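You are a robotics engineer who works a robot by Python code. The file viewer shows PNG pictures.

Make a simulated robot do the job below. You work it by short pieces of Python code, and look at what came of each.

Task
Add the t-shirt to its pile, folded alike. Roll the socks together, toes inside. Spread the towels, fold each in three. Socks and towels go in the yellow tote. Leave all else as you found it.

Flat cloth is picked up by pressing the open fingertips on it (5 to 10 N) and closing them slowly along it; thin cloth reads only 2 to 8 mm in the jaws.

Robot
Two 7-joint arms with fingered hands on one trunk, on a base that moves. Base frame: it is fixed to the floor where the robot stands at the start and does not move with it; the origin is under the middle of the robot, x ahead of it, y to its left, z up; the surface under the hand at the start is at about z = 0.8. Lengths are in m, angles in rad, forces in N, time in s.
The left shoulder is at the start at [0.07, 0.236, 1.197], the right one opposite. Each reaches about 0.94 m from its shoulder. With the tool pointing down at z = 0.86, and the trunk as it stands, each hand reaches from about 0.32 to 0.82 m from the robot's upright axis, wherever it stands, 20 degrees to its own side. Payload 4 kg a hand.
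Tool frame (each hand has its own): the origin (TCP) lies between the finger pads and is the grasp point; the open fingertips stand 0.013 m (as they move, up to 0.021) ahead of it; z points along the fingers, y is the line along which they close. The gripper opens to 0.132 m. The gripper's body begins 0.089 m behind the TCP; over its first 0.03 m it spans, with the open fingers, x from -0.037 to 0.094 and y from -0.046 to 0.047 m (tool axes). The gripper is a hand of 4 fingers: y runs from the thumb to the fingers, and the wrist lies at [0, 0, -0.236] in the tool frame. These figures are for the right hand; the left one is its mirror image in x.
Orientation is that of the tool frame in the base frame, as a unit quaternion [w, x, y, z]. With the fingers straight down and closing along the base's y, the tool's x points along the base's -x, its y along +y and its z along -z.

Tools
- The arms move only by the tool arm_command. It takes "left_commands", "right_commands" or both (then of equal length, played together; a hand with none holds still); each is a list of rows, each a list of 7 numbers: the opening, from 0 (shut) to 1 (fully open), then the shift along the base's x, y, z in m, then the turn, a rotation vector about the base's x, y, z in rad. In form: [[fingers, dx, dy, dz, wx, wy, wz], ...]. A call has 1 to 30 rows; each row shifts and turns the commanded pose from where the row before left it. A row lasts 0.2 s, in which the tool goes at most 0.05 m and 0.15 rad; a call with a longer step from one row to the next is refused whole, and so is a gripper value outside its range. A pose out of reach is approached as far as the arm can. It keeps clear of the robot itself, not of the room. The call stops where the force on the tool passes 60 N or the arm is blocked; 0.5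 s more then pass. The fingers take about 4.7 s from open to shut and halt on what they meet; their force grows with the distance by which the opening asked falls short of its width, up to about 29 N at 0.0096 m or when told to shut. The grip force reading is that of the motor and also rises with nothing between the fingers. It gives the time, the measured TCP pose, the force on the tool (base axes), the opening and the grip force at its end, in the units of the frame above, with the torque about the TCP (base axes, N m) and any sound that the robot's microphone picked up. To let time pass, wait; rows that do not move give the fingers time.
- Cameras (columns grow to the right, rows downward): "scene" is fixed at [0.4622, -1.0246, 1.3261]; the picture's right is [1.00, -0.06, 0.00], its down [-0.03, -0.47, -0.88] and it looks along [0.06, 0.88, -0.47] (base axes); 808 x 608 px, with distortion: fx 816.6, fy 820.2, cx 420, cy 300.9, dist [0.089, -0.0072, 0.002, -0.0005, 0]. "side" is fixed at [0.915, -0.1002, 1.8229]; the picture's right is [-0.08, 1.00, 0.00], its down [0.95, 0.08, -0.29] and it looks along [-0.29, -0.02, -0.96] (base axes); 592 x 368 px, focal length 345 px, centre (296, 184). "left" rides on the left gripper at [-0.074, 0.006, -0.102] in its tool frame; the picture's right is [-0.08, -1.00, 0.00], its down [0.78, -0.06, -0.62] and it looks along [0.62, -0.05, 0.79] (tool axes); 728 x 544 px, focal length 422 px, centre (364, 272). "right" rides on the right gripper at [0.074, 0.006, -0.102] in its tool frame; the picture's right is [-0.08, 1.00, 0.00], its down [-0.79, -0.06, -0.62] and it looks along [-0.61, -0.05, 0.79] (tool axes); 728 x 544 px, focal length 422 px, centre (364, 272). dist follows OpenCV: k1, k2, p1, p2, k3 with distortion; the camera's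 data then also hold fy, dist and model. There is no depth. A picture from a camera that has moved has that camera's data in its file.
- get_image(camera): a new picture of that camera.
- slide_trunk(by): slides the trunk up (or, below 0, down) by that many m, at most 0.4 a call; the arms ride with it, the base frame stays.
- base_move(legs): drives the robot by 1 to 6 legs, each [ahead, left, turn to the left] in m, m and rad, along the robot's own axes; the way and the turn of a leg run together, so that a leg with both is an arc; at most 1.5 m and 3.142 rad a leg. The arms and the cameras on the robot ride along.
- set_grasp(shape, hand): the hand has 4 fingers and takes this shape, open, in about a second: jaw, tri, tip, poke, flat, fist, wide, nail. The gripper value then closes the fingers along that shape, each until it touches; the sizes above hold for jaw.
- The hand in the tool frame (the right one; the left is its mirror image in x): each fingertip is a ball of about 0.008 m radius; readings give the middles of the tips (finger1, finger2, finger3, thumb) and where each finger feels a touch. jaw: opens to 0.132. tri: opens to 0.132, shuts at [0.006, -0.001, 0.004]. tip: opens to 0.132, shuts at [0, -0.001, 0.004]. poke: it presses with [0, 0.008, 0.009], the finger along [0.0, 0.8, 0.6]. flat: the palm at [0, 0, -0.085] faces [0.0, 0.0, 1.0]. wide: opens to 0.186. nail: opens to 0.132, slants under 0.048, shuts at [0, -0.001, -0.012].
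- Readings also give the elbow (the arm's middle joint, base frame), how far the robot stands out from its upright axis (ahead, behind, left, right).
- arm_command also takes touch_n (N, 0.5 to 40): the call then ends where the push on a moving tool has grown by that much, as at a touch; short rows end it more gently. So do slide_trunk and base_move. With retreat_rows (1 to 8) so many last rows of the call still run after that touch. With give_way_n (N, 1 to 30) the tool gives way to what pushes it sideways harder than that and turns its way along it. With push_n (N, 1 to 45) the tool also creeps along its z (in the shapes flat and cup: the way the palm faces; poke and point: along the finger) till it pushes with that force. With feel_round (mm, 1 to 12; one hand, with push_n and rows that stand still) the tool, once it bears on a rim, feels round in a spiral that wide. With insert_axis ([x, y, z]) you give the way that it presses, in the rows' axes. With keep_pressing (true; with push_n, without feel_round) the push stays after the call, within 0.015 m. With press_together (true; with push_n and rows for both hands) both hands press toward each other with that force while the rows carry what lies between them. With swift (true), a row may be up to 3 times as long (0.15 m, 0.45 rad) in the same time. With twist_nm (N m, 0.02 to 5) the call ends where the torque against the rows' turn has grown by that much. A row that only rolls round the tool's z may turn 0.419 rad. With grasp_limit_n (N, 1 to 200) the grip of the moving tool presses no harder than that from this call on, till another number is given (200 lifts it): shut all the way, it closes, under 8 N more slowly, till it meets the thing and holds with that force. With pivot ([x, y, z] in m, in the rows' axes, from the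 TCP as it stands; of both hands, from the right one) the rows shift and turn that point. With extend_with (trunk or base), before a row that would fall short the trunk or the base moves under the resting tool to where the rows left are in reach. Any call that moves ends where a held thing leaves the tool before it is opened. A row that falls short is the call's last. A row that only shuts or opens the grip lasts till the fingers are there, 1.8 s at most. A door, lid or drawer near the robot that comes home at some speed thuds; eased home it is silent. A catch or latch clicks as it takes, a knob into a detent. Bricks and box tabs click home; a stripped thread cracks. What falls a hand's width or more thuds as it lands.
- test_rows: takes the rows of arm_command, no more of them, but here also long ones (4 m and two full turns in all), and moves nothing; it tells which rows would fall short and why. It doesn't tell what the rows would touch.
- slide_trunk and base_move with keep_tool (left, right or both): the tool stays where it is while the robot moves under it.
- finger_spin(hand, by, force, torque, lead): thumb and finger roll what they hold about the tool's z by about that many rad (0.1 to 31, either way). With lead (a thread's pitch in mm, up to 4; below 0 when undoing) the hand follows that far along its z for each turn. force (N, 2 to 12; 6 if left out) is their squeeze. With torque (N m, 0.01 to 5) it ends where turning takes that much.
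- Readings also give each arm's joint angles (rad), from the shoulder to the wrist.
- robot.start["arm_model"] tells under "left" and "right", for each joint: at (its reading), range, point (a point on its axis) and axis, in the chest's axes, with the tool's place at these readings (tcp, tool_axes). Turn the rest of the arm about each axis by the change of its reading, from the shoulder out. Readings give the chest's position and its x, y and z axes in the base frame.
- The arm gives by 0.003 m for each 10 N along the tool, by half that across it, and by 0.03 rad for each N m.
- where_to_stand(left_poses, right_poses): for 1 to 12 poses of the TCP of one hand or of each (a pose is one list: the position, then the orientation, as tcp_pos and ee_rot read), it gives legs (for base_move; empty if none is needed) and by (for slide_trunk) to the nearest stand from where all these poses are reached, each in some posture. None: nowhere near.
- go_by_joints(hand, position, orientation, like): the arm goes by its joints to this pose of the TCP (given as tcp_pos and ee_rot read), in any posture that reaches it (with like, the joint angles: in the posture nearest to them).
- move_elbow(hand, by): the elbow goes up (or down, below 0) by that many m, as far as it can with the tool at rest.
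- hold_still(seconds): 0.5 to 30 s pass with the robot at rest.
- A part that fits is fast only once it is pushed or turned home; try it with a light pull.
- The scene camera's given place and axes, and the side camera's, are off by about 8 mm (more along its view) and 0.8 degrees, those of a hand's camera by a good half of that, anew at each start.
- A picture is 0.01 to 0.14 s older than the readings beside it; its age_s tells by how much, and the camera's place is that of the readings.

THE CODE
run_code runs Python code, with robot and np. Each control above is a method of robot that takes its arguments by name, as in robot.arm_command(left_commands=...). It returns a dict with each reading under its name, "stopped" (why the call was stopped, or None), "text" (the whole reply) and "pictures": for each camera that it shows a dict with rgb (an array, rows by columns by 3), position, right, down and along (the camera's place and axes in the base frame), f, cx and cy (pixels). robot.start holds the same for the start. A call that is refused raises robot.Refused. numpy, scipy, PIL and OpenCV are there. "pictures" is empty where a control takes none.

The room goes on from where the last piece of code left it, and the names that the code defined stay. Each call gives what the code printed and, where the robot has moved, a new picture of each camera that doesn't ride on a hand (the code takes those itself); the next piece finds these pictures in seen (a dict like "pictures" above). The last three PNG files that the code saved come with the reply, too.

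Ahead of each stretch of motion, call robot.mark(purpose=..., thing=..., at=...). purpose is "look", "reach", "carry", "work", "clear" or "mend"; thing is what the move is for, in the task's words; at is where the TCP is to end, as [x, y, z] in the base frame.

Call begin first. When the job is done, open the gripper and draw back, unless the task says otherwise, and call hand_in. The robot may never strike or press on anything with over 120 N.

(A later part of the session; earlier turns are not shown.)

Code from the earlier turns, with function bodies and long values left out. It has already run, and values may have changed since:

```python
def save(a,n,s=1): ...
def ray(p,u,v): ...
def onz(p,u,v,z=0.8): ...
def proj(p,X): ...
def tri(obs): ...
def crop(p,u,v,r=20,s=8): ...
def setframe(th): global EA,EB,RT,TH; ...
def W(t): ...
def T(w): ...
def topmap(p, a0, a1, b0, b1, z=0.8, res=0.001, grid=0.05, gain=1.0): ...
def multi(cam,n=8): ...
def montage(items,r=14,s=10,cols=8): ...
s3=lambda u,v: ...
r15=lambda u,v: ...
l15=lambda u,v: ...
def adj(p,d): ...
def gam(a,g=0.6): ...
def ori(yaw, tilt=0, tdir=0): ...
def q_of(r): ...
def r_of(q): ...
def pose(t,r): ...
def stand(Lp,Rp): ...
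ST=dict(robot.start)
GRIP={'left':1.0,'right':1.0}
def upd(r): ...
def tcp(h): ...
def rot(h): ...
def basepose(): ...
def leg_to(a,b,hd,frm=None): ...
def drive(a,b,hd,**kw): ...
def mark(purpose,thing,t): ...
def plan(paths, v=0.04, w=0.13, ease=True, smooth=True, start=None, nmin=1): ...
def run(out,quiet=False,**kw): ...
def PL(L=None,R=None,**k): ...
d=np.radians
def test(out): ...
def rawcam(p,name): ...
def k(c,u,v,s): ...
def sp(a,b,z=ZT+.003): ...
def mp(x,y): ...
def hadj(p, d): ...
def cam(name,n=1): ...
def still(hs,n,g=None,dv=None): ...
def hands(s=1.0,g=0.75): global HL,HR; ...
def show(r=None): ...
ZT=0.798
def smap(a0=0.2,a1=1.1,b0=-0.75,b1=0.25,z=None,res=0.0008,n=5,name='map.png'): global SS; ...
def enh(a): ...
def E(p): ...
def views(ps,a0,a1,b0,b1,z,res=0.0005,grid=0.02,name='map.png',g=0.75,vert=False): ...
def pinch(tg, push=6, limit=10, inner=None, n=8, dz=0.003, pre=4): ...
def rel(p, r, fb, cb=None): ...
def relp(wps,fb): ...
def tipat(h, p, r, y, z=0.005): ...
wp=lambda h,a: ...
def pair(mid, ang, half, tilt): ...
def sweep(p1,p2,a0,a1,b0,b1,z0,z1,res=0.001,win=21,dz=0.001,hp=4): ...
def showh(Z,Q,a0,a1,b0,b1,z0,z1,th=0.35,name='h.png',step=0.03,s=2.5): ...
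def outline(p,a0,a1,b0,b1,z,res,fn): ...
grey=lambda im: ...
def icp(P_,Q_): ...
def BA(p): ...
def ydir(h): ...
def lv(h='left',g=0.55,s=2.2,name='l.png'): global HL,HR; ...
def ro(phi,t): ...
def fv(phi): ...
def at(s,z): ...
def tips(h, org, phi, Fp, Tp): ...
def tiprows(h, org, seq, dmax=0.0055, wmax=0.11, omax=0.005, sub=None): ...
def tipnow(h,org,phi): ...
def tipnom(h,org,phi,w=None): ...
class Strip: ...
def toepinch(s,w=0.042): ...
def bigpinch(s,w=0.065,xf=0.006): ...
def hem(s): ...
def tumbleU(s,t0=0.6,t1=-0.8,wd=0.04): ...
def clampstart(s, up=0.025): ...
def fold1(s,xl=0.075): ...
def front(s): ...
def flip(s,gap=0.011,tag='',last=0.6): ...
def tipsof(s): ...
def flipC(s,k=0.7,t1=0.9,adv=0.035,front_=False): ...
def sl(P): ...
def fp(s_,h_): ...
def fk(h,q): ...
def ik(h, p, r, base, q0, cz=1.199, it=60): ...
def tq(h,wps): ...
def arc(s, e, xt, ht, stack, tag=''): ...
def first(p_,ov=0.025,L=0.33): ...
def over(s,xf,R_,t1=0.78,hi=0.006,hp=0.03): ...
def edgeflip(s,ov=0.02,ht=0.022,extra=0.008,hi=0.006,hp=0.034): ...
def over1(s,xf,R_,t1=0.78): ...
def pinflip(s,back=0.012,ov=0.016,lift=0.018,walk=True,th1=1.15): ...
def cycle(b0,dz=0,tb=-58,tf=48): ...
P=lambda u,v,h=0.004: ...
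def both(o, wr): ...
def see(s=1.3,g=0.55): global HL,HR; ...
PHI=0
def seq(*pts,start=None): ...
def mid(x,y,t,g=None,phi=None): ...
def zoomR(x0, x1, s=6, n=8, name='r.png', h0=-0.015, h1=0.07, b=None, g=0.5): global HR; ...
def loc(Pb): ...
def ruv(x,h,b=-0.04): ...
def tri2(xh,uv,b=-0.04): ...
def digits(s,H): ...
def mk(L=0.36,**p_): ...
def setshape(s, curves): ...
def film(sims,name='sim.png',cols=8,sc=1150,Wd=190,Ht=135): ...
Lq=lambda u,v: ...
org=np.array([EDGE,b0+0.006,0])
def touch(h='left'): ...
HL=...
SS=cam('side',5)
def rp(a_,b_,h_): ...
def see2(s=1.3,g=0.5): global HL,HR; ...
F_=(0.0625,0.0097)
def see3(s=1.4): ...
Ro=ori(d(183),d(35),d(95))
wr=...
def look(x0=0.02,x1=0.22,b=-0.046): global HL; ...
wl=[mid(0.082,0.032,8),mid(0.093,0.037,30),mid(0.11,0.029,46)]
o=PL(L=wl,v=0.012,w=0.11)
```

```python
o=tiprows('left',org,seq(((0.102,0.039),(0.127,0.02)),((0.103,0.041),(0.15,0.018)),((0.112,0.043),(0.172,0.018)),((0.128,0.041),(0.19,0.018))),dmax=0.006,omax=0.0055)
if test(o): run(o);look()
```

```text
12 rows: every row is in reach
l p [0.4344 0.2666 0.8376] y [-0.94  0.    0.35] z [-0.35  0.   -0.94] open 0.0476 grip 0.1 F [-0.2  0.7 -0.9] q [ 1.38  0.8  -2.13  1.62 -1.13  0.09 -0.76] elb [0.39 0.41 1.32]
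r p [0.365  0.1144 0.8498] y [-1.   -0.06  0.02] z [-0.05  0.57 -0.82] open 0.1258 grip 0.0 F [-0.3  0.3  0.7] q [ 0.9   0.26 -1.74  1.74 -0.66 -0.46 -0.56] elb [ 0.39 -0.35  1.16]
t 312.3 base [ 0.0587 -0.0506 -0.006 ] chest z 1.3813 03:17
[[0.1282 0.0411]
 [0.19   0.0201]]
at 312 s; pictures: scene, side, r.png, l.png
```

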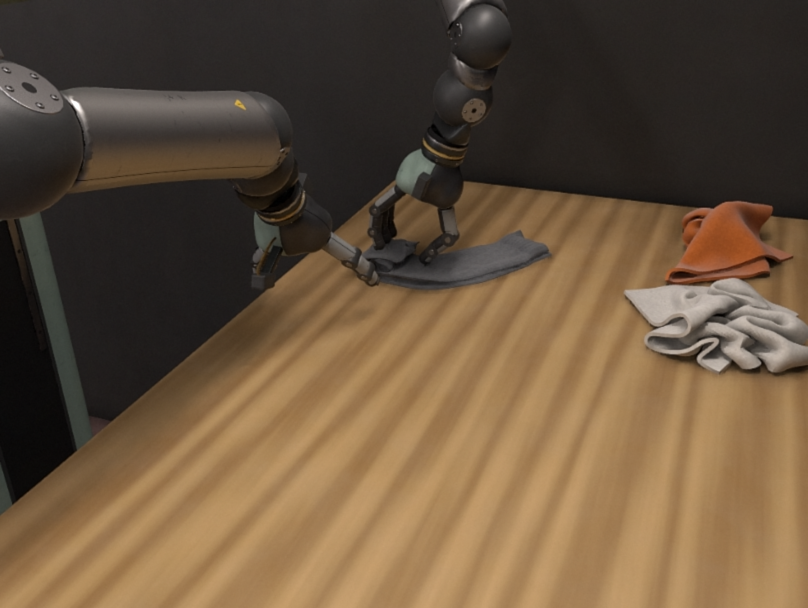

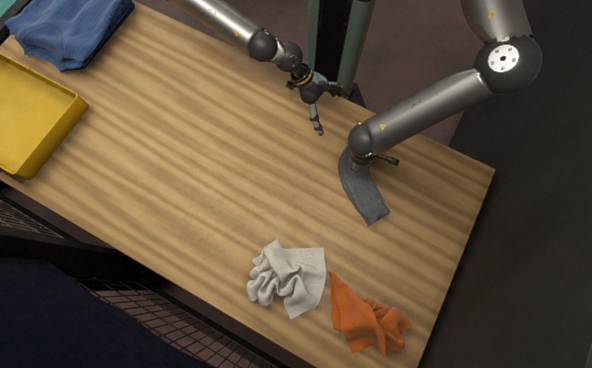

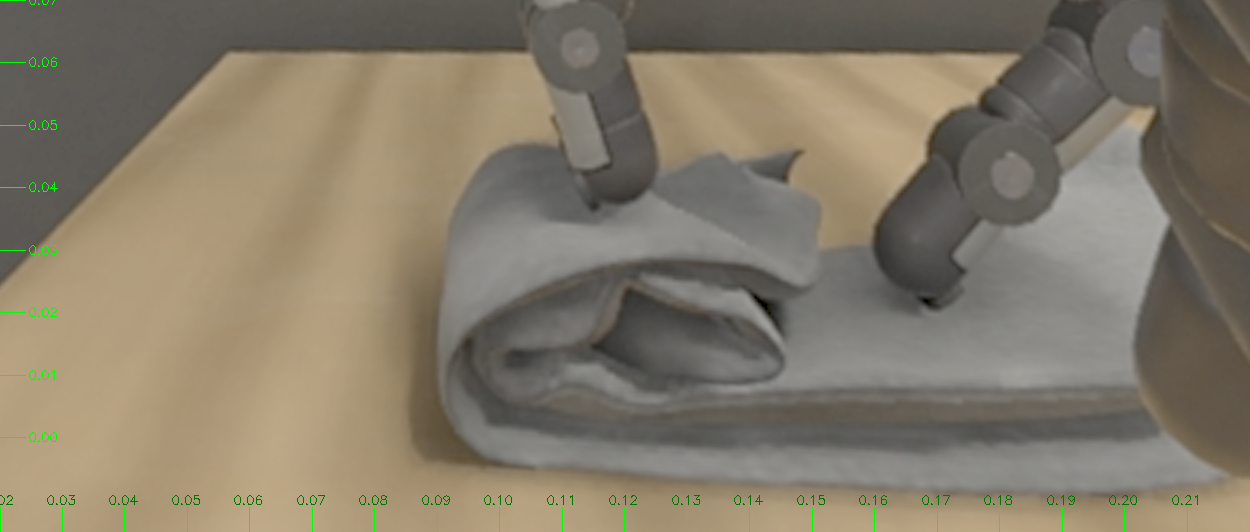

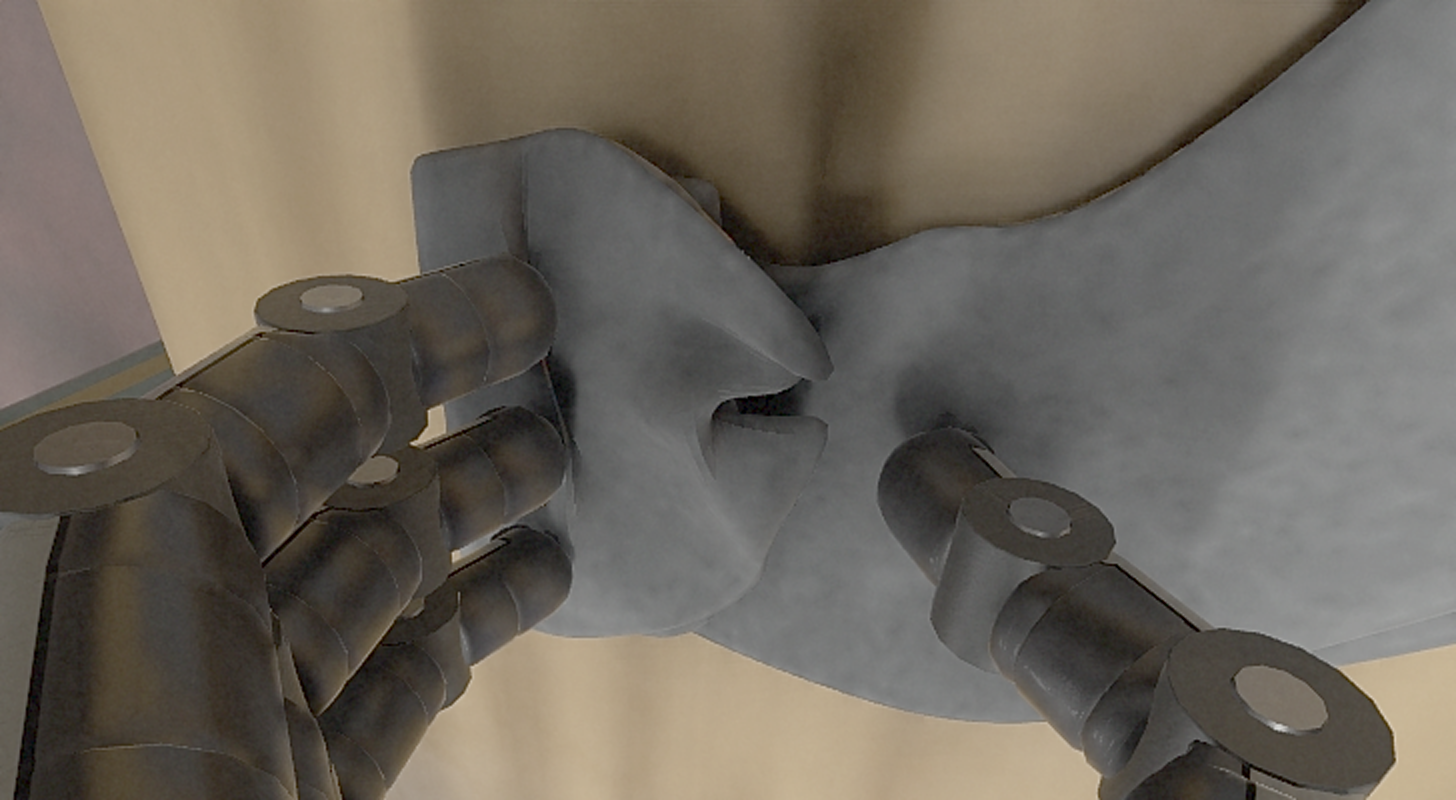

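```python
Tn=(0.179,0.0098)
o=tiprows('left',org,seq(((0.126,0.05),(0.188,0.027)),((0.095,0.047),(0.182,0.018)),((0.079,0.028),(0.179,0.012)),((0.08,0.009),Tn),((0.094,0.009),Tn),((0.1,0.016),Tn),((0.105,0.026),Tn)),dmax=0.008,omax=0.0055,wmax=0.12)
mark('work','socks: roll',tips('left',org,0,(0.12,0.04),Tn)[0])
if test(o): run(o);look()
```

```text
19 rows: every row is in reach
l p [0.4168 0.2656 0.8257] y [-0.98 -0.    0.21] z [-0.21 -0.   -0.98] open 0.0473 grip 2.0 F [0.2 0.4 0.4] q [ 1.32  0.93 -2.08  1.8  -1.04 -0.14 -0.73] elb [0.35 0.45 1.31]
r p [0.3651 0.1145 0.8498] y [-1.   -0.06  0.02] z [-0.05  0.57 -0.82] open 0.1258 grip 0.0 F [0.1 0.3 1.1] q [ 0.9   0.26 -1.74  1.74 -0.66 -0.46 -0.56] elb [ 0.39 -0.35  1.16]
t 316.6 base [ 0.0589 -0.0507 -0.006 ] chest z 1.3812 03:19
[[0.108  0.0242]
 [0.1712 0.0131]]
at 317 s; pictures: scene, side, r.png, l.png
```

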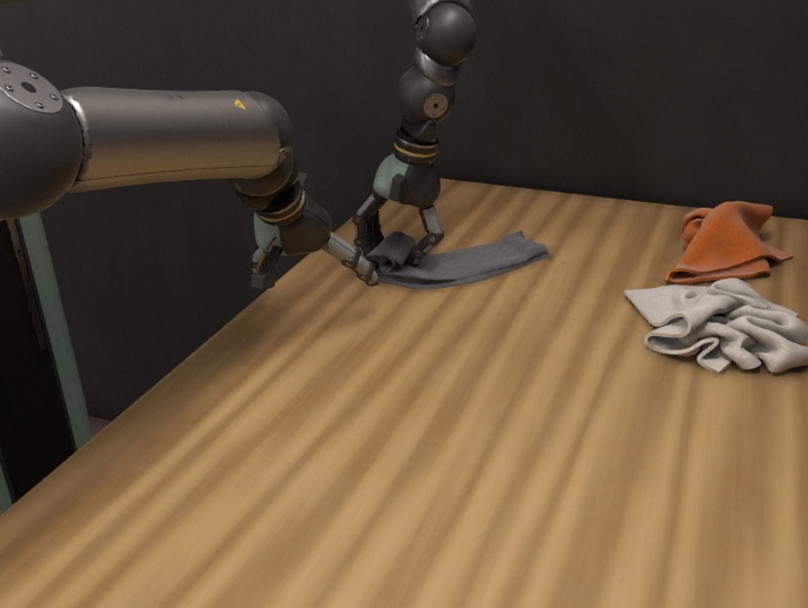

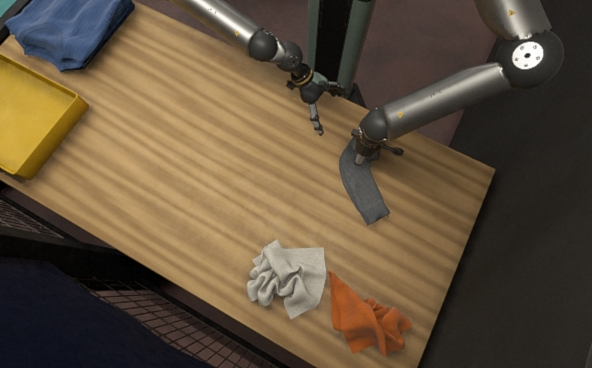

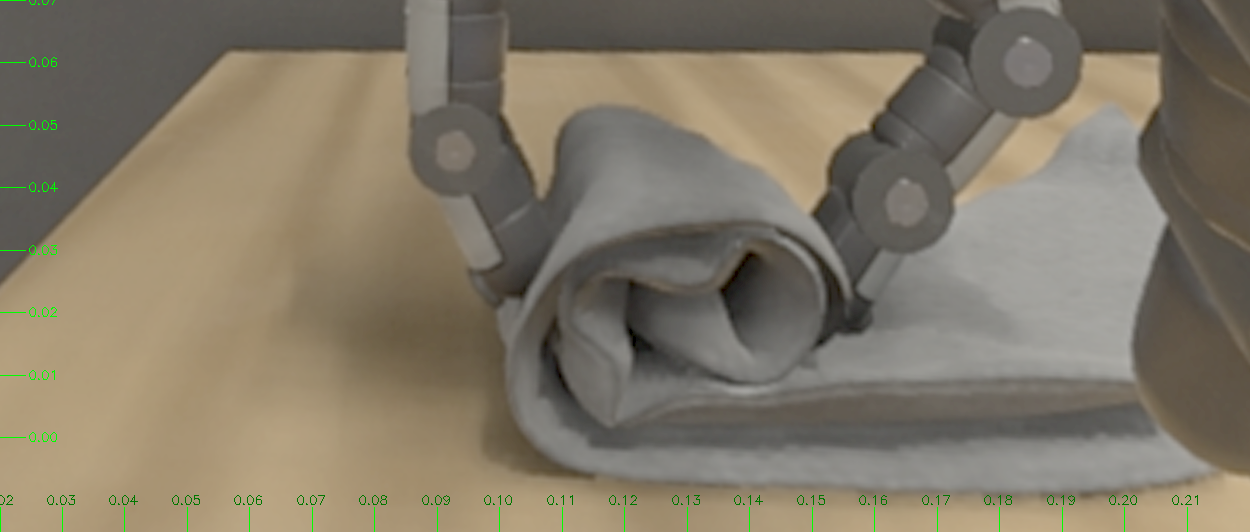

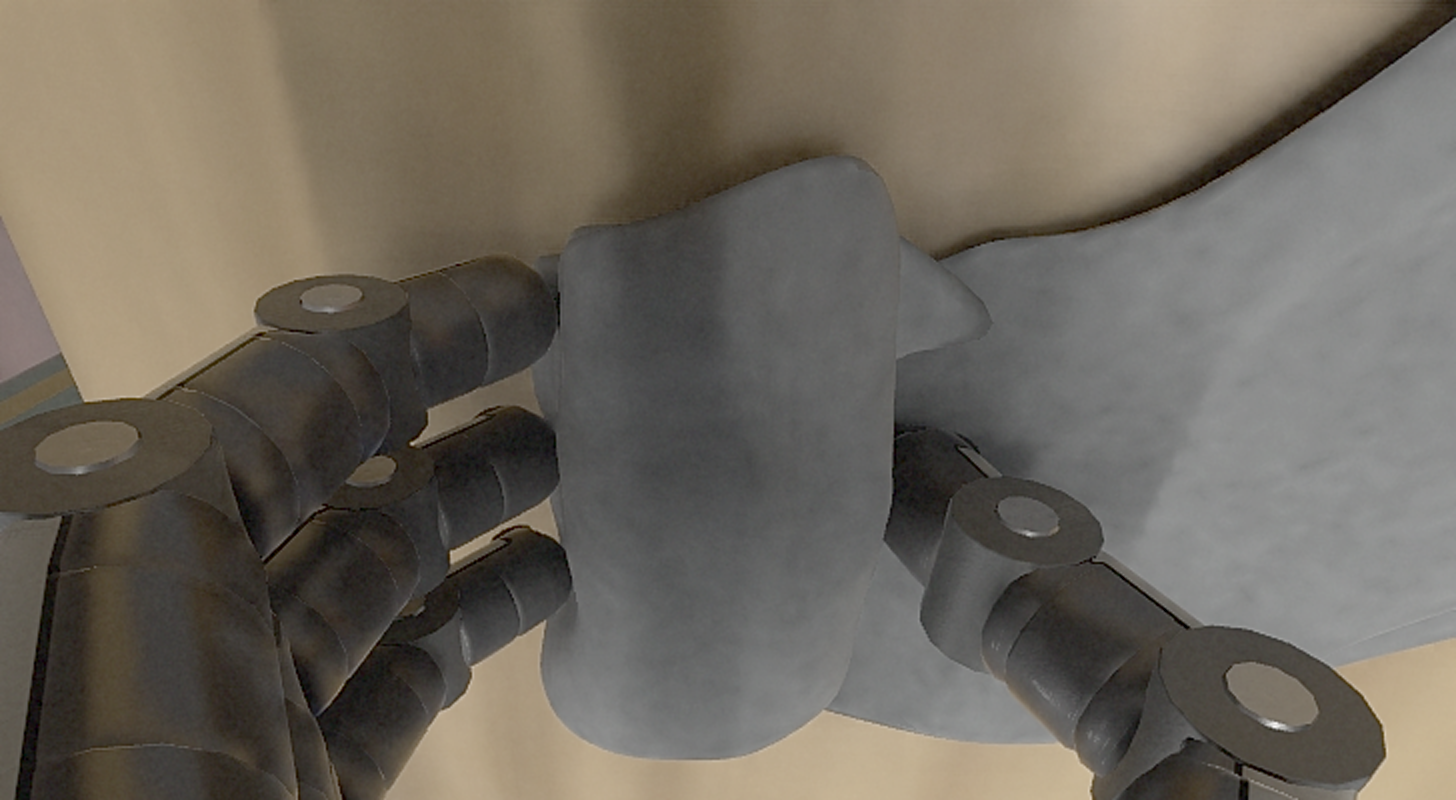

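```python
print([round(r_[0]*0.132,4) for r_ in o['left']],GRIP,ST['left_opening'],ST['left_fingertips'])
r=upd(robot.hold_still(seconds=0.5)) if False else None
```

```text
[0.0479, 0.0481, 0.0532, 0.0583, 0.0635, 0.0686, 0.0737, 0.0766, 0.0798, 0.0833, 0.0818, 0.081, 0.0763, 0.0717, 0.067, 0.064, 0.0612, 0.0593, 0.0578] {'left': 0.4375188765772272, 'right': 0.9469696969696969} 0.0473 [[-0.0227, 0.0336, 0.0053], [-0.0006, 0.0334, 0.0052], [0.0227, 0.0329, 0.0048], [-0.0006, -0.0307, 0.0027]]
at 317 s; pictures: none, as the robot has not moved
```

```python
def quant(o,h='left',step=0.0032):
    g=ST[h+'_opening']/0.132;rows=o[h]
    for i_,r_ in enumerate(rows):
        if abs(r_[0]-g)*0.132>=step: g=r_[0]
        r_[0]=float(g)
    return o
O2=org[:2].copy()
def cl(s_,x0=0.148,Rr=0.09,A=d(47)):
    # the socks' middle line: point (table frame) and heading at path length s_
    if s_<=x0: return O2+[s_,0],0.0
    a_=min(A,(s_-x0)/Rr);p_=np.array([x0+Rr*np.sin(a_),Rr*(1-np.cos(a_))])+max(0,s_-x0-Rr*A)*fv(A)[:2];return O2+p_,a_
def wp(s_,F_,T_):
    c_,a_=cl(s_);return (a_,F_,T_,c_)
cur=tipnom('left',org,0);c0=0.132
sq=[(0,cur[0]-[c0,0],cur[1]-[c0,0],cl(c0)[0]),wp(0.141,(-0.021,0.033),(0.046,0.017)),wp(0.151,(-0.012,0.038),(0.052,0.018)),wp(0.163,(-0.001,0.04),(0.06,0.019)),wp(0.174,(0.01,0.038),(0.07,0.019))]
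o=quant(tiprows('left',org,sq,dmax=0.007,omax=0.0055,wmax=0.1))
mark('work','socks: roll',tips('left',sq[-1][3],*sq[-1][:3])[0])
if test(o): run(o,grasp_limit_n=12);look(0.06,0.24)
```

```text
13 rows: every row is in reach
l p [0.4879 0.2822 0.8369] y [-0.91 -0.28  0.3 ] z [-0.29 -0.08 -0.95] open 0.0473 grip 0.0 F [-0.5  0.4 -0.6] q [ 1.32  0.83 -1.99  1.45 -1.14  0.14 -0.65] elb [0.38 0.42 1.31]
r p [0.365  0.1148 0.85  ] y [-1.   -0.06  0.02] z [-0.05  0.57 -0.82] open 0.1258 grip 0.1 F [0.1 0.2 0.9] q [ 0.9   0.26 -1.74  1.74 -0.66 -0.46 -0.56] elb [ 0.39 -0.35  1.16]
t 319.9 base [ 0.0587 -0.0506 -0.006 ] chest z 1.381 03:20
[[0.1829 0.0392]
 [0.2424 0.0206]]
at 320 s; pictures: scene, side, r.png, l.png
```

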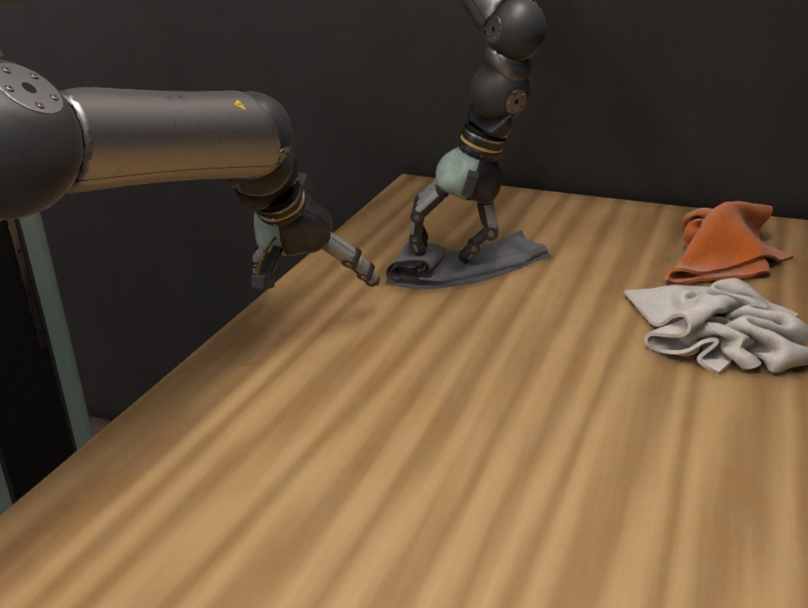

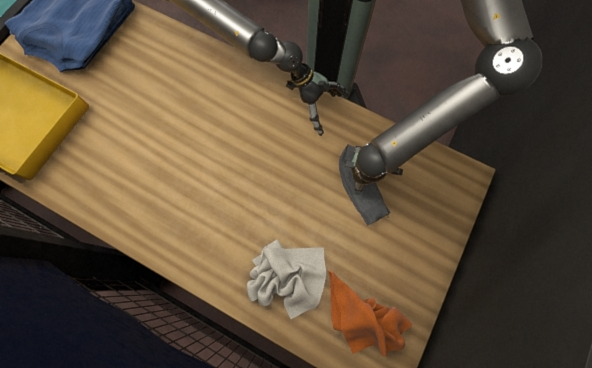

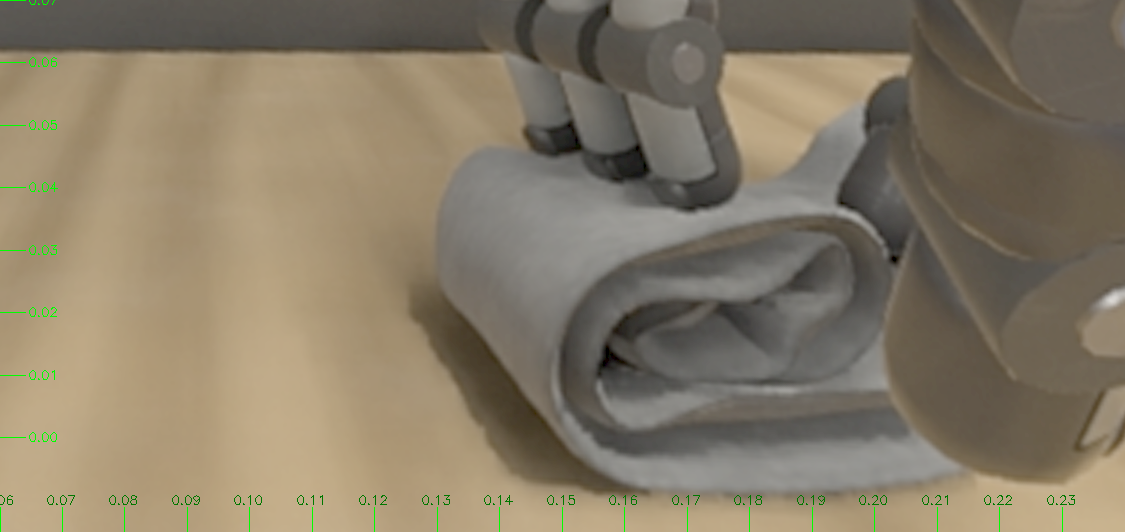

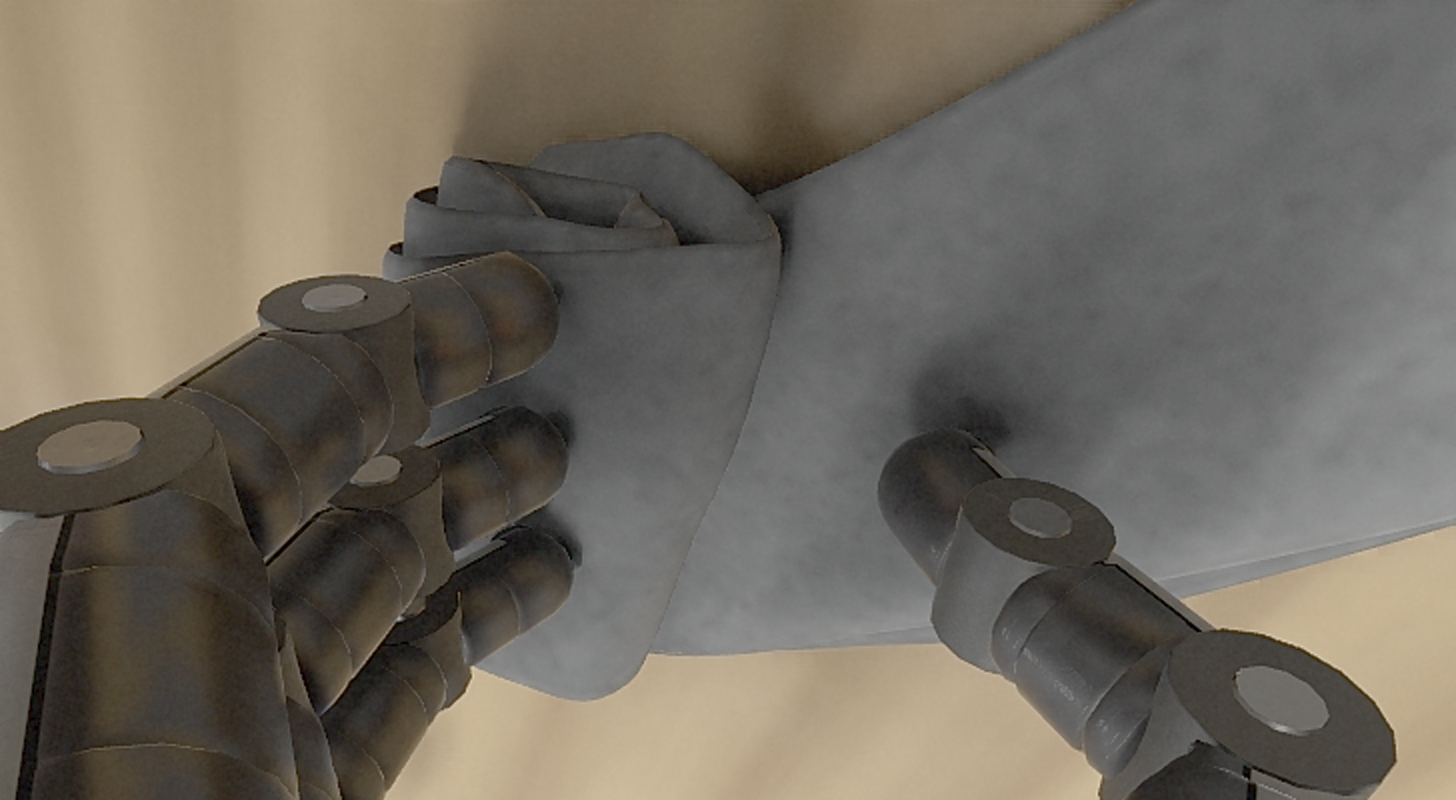

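```python
def tops(a0=0.38,a1=0.68,b0_=0.17,b1=0.45,h=0.018):
    global HL,SS
    HL=cam('left',4);SS=cam('side',5);pc=cam('scene',5)
    ims=[gam(topmap(HL,a0,a1,b0_,b1,z=ZT+h,res=0.0005,grid=0.02),0.55),gam(topmap(SS,a0,a1,b0_,b1,z=ZT+0.004,res=0.0005,grid=0.02),0.6),gam(topmap(pc,a0,a1,b0_,b1,z=ZT+0.002,res=0.0005,grid=0.02),0.6)]
    save(np.hstack(ims),'map.png')
tops()
for nm,uv,hh in [('front+',(778,235),.018),('front-',(648,655),.018),('rear+',(385,265),.015),('leg in',(900,128),.004),('leg in',(1130,2),.004),('leg out',(660,655),.003),('leg out',(930,642),.003),('leg out',(1450,528),.003)]:
    print(nm,np.round(T(onz(HL,uv[0]/2,uv[1]/2,ZT+hh))[:2],4))
```

```text
front+ [0.4769 0.3126]
front- [0.4855 0.2201]
rear+ [0.415  0.2757]
leg in [0.4854 0.329 ]
leg in [0.5045 0.3532]
leg out [0.4872 0.2049]
leg out [0.5359 0.2464]
leg out [0.5878 0.3137]
at 320 s; pictures: map.png
```

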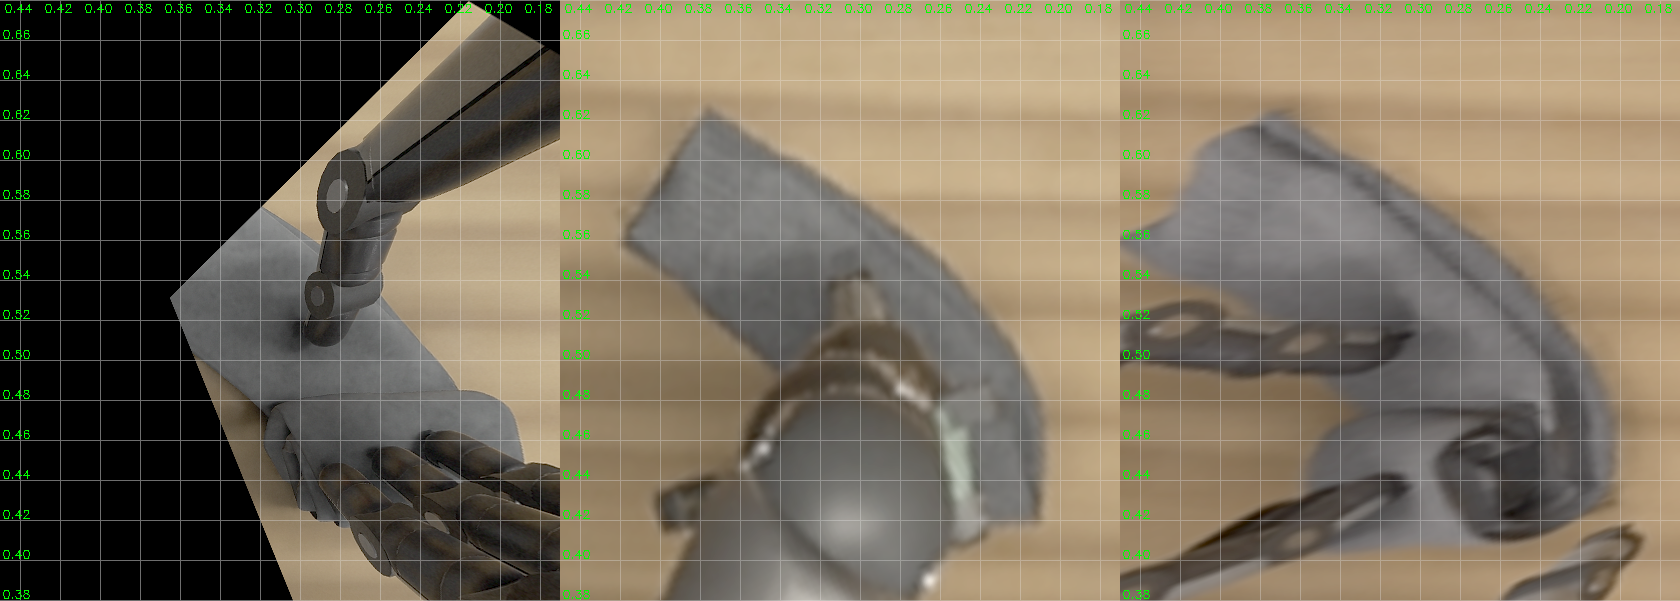

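```python
def here(ph_,c_):
    cur=tipnom('left',np.r_[c_[:2],0],ph_);return (ph_,cur[0],cur[1],np.array(c_[:2]))
def curpose():
    M=RT.T@rot('left').as_matrix();ph_=np.arctan2(-M[0,0]*-1,M[1,0]*-1);return here(ph_,tcp('left'))
print(np.degrees(curpose()[0]))
C=np.array([0.449,0.262])
sq=[curpose(),(d(14),(0.006,0.052),(0.07,0.045),C),(d(6),(-0.03,0.05),(0.052,0.048),C),(d(4),(-0.044,0.03),(0.045,0.038),C),(d(4),(-0.042,0.012),(0.042,0.024),C),(d(4),(-0.027,0.015),(0.027,0.026),C)]
o=quant(tiprows('left',org,sq,dmax=0.009,omax=0.0055,wmax=0.12))
mark('work','socks: roll',tips('left',C,*sq[-1][:3])[0])
if test(o): run(o);look(0.08,0.24)
```

```text
16.686972674786915
18 rows: every row is in reach
l p [0.4459 0.2614 0.8284] y [-0.98 -0.07 -0.2 ] z [ 0.2   0.01 -0.98] open 0.0333 grip 5.7 F [-0.1 -0.8  0.2] q [ 1.24  1.1  -2.09  2.02 -0.7  -0.61 -0.79] elb [0.3  0.48 1.31]
r p [0.3648 0.1147 0.8501] y [-1.   -0.06  0.02] z [-0.05  0.57 -0.82] open 0.1258 grip 0.0 F [0.1 0.4 0.8] q [ 0.9   0.26 -1.74  1.74 -0.66 -0.45 -0.56] elb [ 0.39 -0.35  1.16]
t 324.2 base [ 0.0587 -0.0506 -0.006 ] chest z 1.381 03:21
[[0.15   0.0167]
 [0.1887 0.0292]]
at 324 s; pictures: scene, side, r.png, l.png
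```

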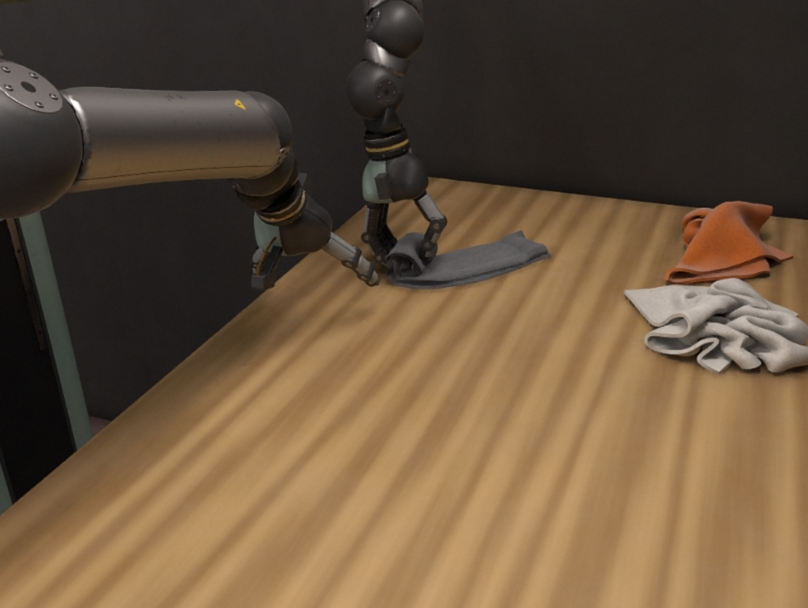

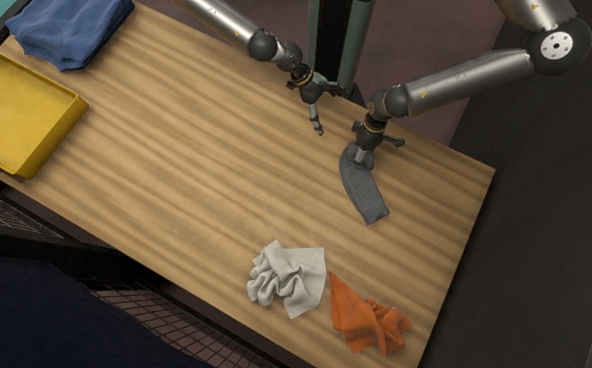

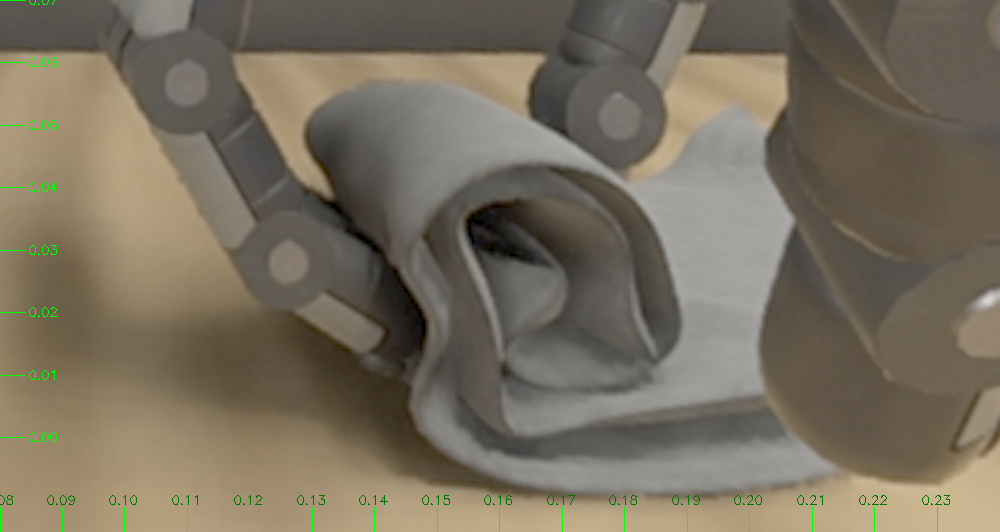

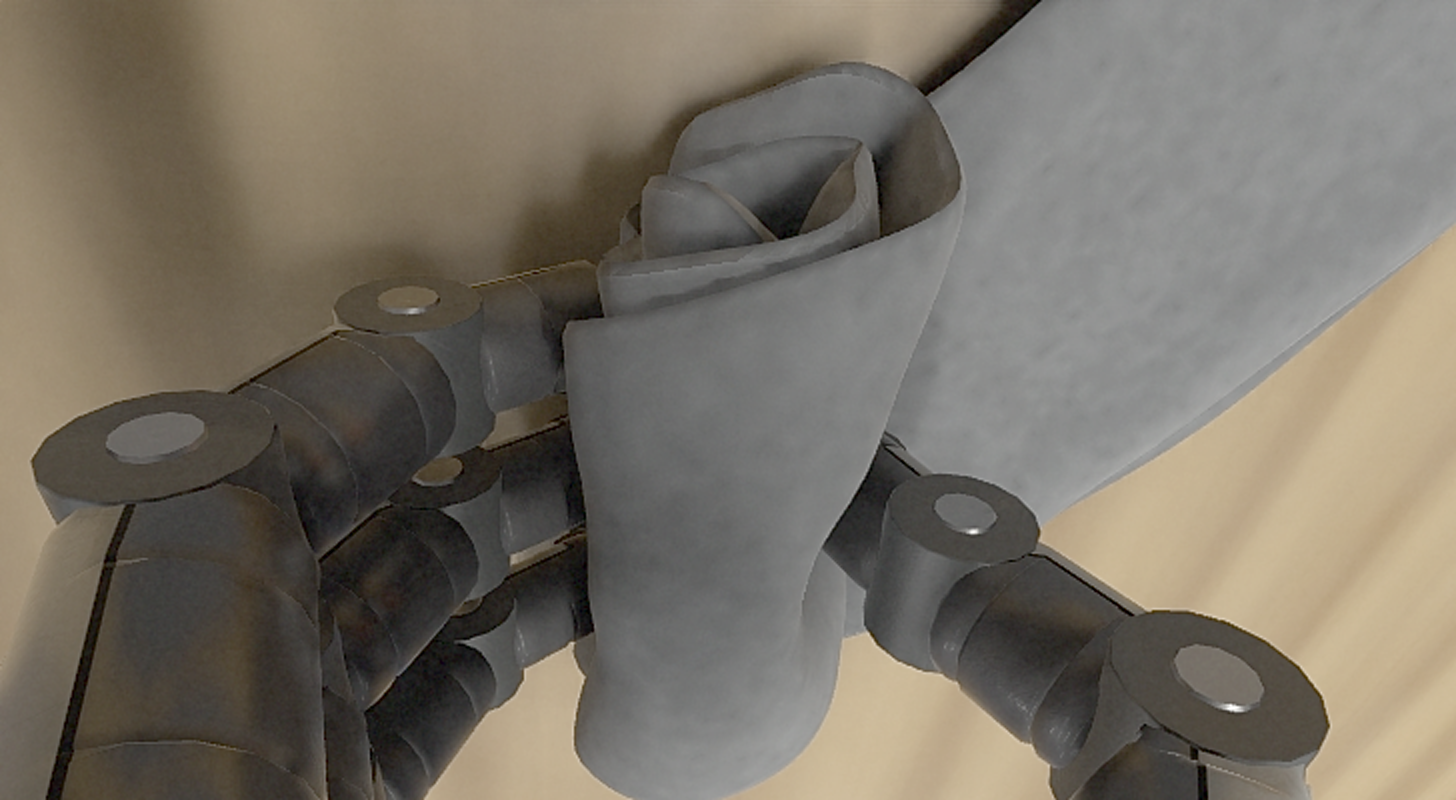

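```python
def midp(c_,h_,ph_,t_,g=None):
    r_=ro(d(ph_),d(t_));return (tipat('left',[c_[0],c_[1],ZT+h_],r_,-0.001,0.0045),r_,g)
wl=[midp((0.461,0.265),0.03,16,7),midp((0.479,0.273),0.033,31,26),midp((0.496,0.286),0.031,46,43)]
o=PL(L=wl,v=0.012,w=0.1);mark('work','socks: roll',wl[-1][0])
if test(o): run(o);pc=cam('scene',8);save(gam(pc['rgb'][190:300,360:570],0.55),'sc.png',6);look(0.1,0.26)
```

```text
14 rows: every row is in reach
l p [0.4984 0.2876 0.8385] y [-0.51 -0.53  0.68] z [-0.48 -0.49 -0.73] open 0.0281 grip 0.6 F [-1.   0.3 -1.3] q [ 1.23  0.56 -2.24  0.7  -1.23  1.04 -0.68] elb [0.41 0.35 1.26]
r p [0.365  0.1147 0.85  ] y [-1.   -0.06  0.02] z [-0.05  0.57 -0.82] open 0.1258 grip 0.0 F [0.2 0.1 0.7] q [ 0.9   0.26 -1.74  1.75 -0.66 -0.46 -0.56] elb [ 0.39 -0.35  1.16]
t 328.3 base [ 0.0588 -0.0507 -0.006 ] chest z 1.3804 03:22
[[0.2095 0.0467]
 [0.232  0.0171]]
at 328 s; pictures: scene, side, sc.png, r.png, l.png
```

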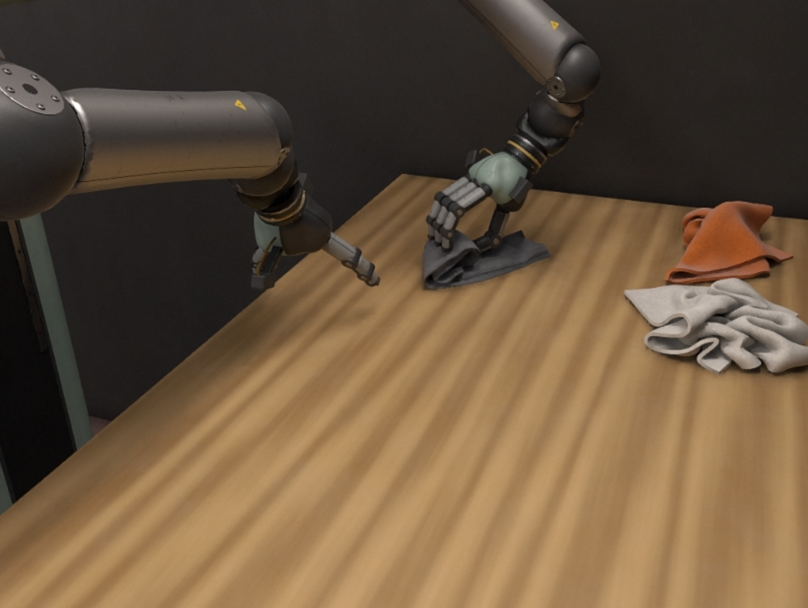

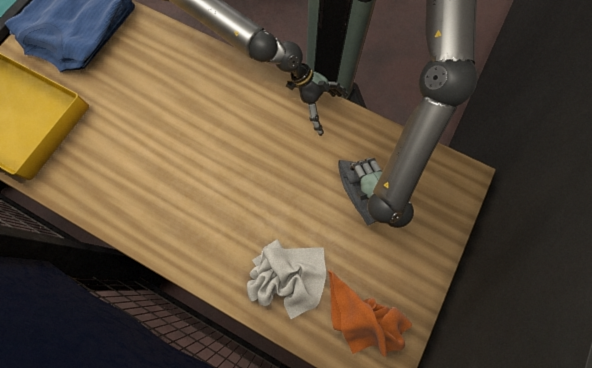

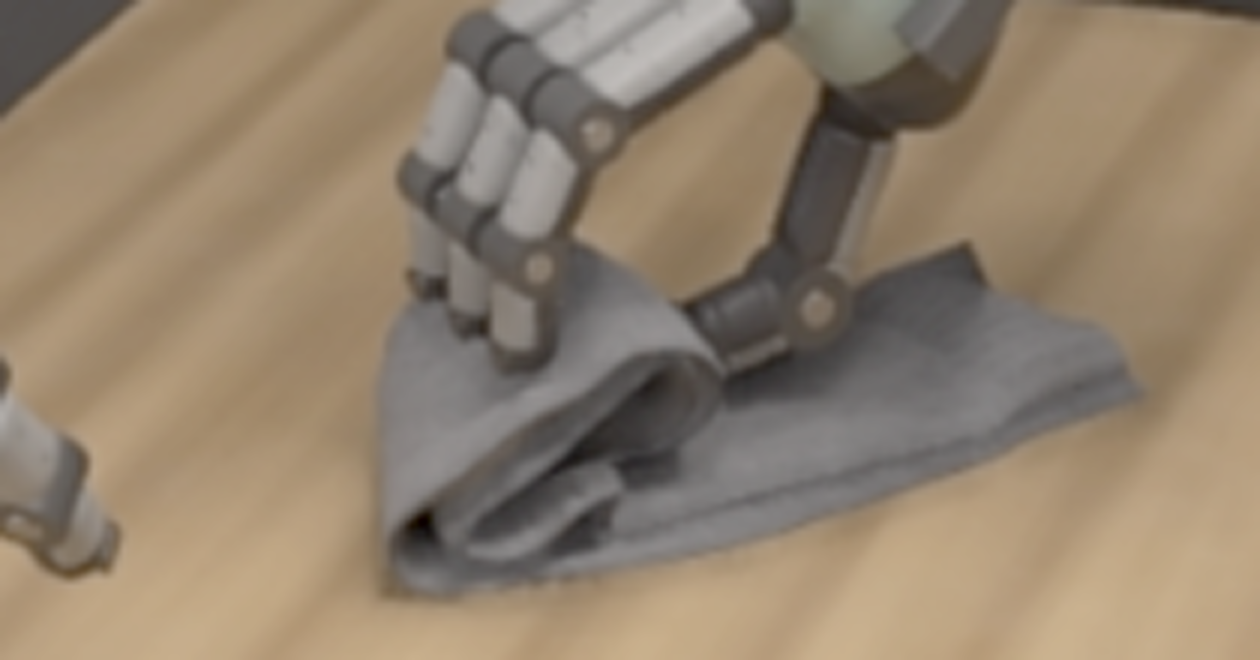

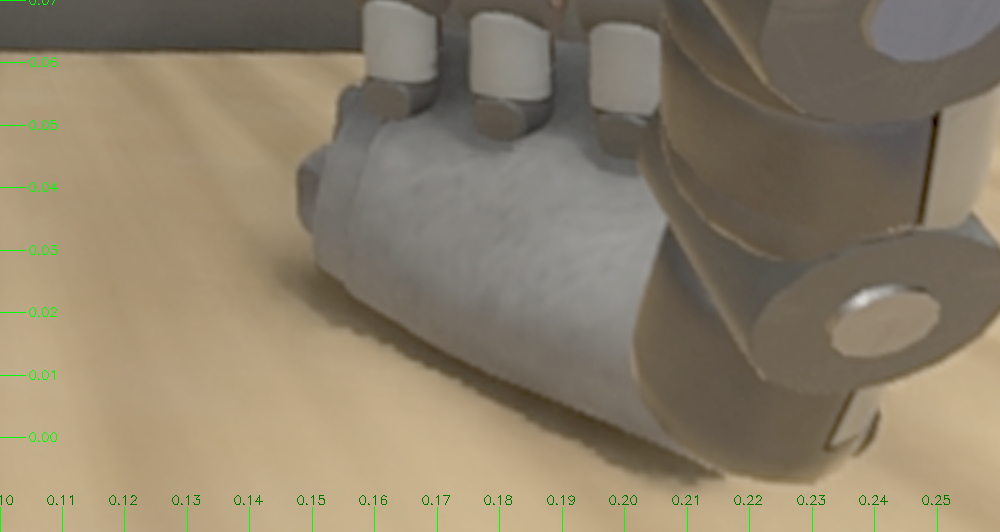

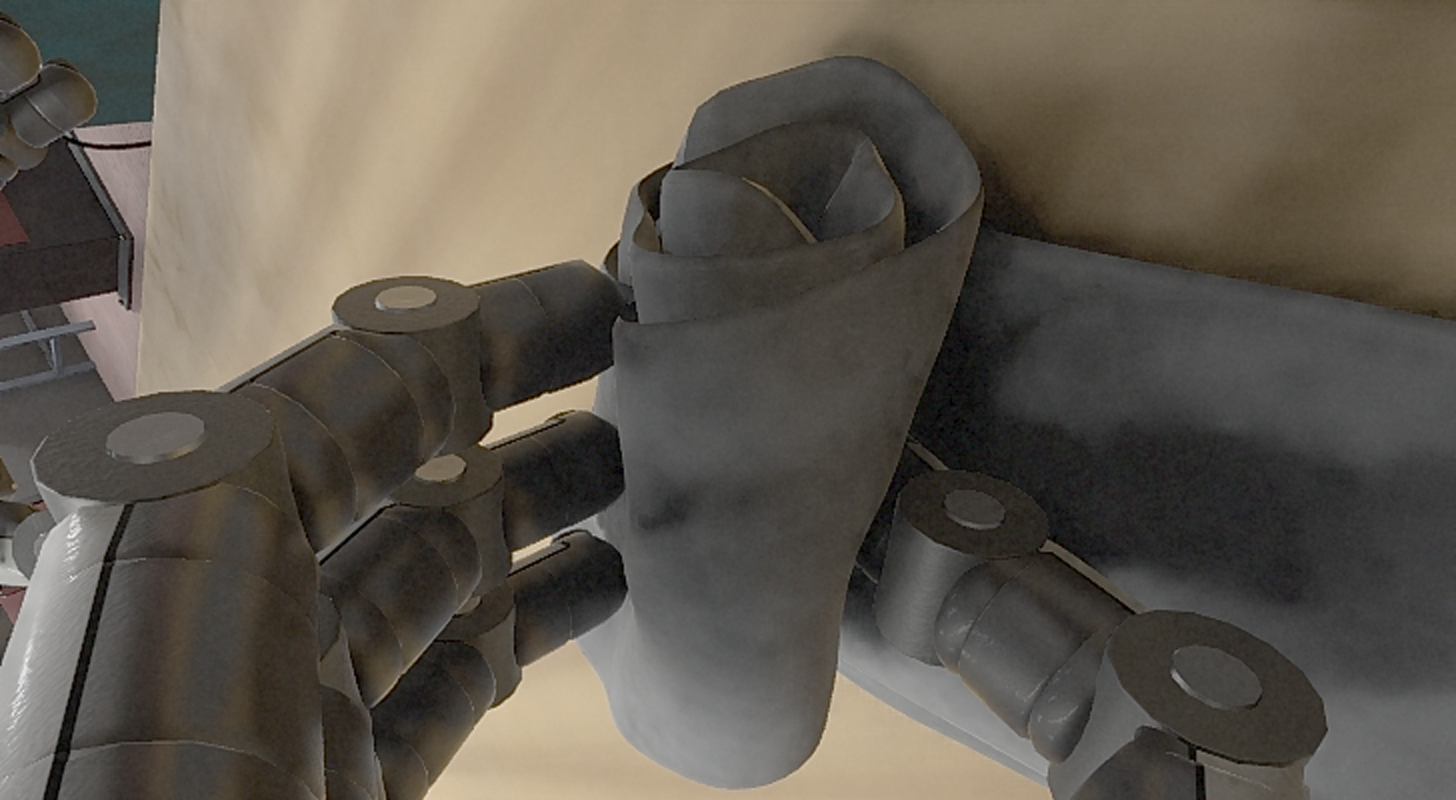

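```python
C=np.array([0.498,0.288])
sq=[here(d(46),C),(d(47),(-0.012,0.046),(0.04,0.019),C),(d(49),(0.0,0.043),(0.06,0.019),C),(d(51),(0.02,0.041),(0.08,0.019),C),(d(53),(0.04,0.039),(0.10,0.021),C)]
o=quant(tiprows('left',org,sq,dmax=0.007,omax=0.0055,wmax=0.12))
mark('work','socks: roll',tips('left',C,*sq[-1][:3])[0])
def look2(box=(190,300,360,570)):
    global HL
    pc=cam('scene',8);save(gam(pc['rgb'][box[0]:box[1],box[2]:box[3]],0.55),'sc.png',5.5);tops(0.42,0.68,0.19,0.45);save(gam(HL['rgb'][0:400,0:728],0.5),'l.png',1.8)
if test(o): run(o);look2()
```

```text
12 rows: every row is in reach
l p [0.5396 0.3435 0.8379] y [-0.58 -0.76  0.29] z [-0.17 -0.24 -0.96] open 0.0434 grip 0.0 F [-0.6 -0.3 -0.4] q [ 1.28  0.92 -1.92  1.22 -1.05  0.3  -0.32] elb [0.35 0.44 1.3 ]
r p [0.365  0.1147 0.85  ] y [-1.   -0.06  0.02] z [-0.05  0.57 -0.82] open 0.1258 grip 0.1 F [0.2 0.2 0.9] q [ 0.9   0.26 -1.74  1.75 -0.66 -0.46 -0.56] elb [ 0.39 -0.35  1.16]
t 331.0 base [ 0.0587 -0.0506 -0.006 ] chest z 1.3808 03:23
at 331 s; pictures: scene, side, sc.png, map.png, l.png
```

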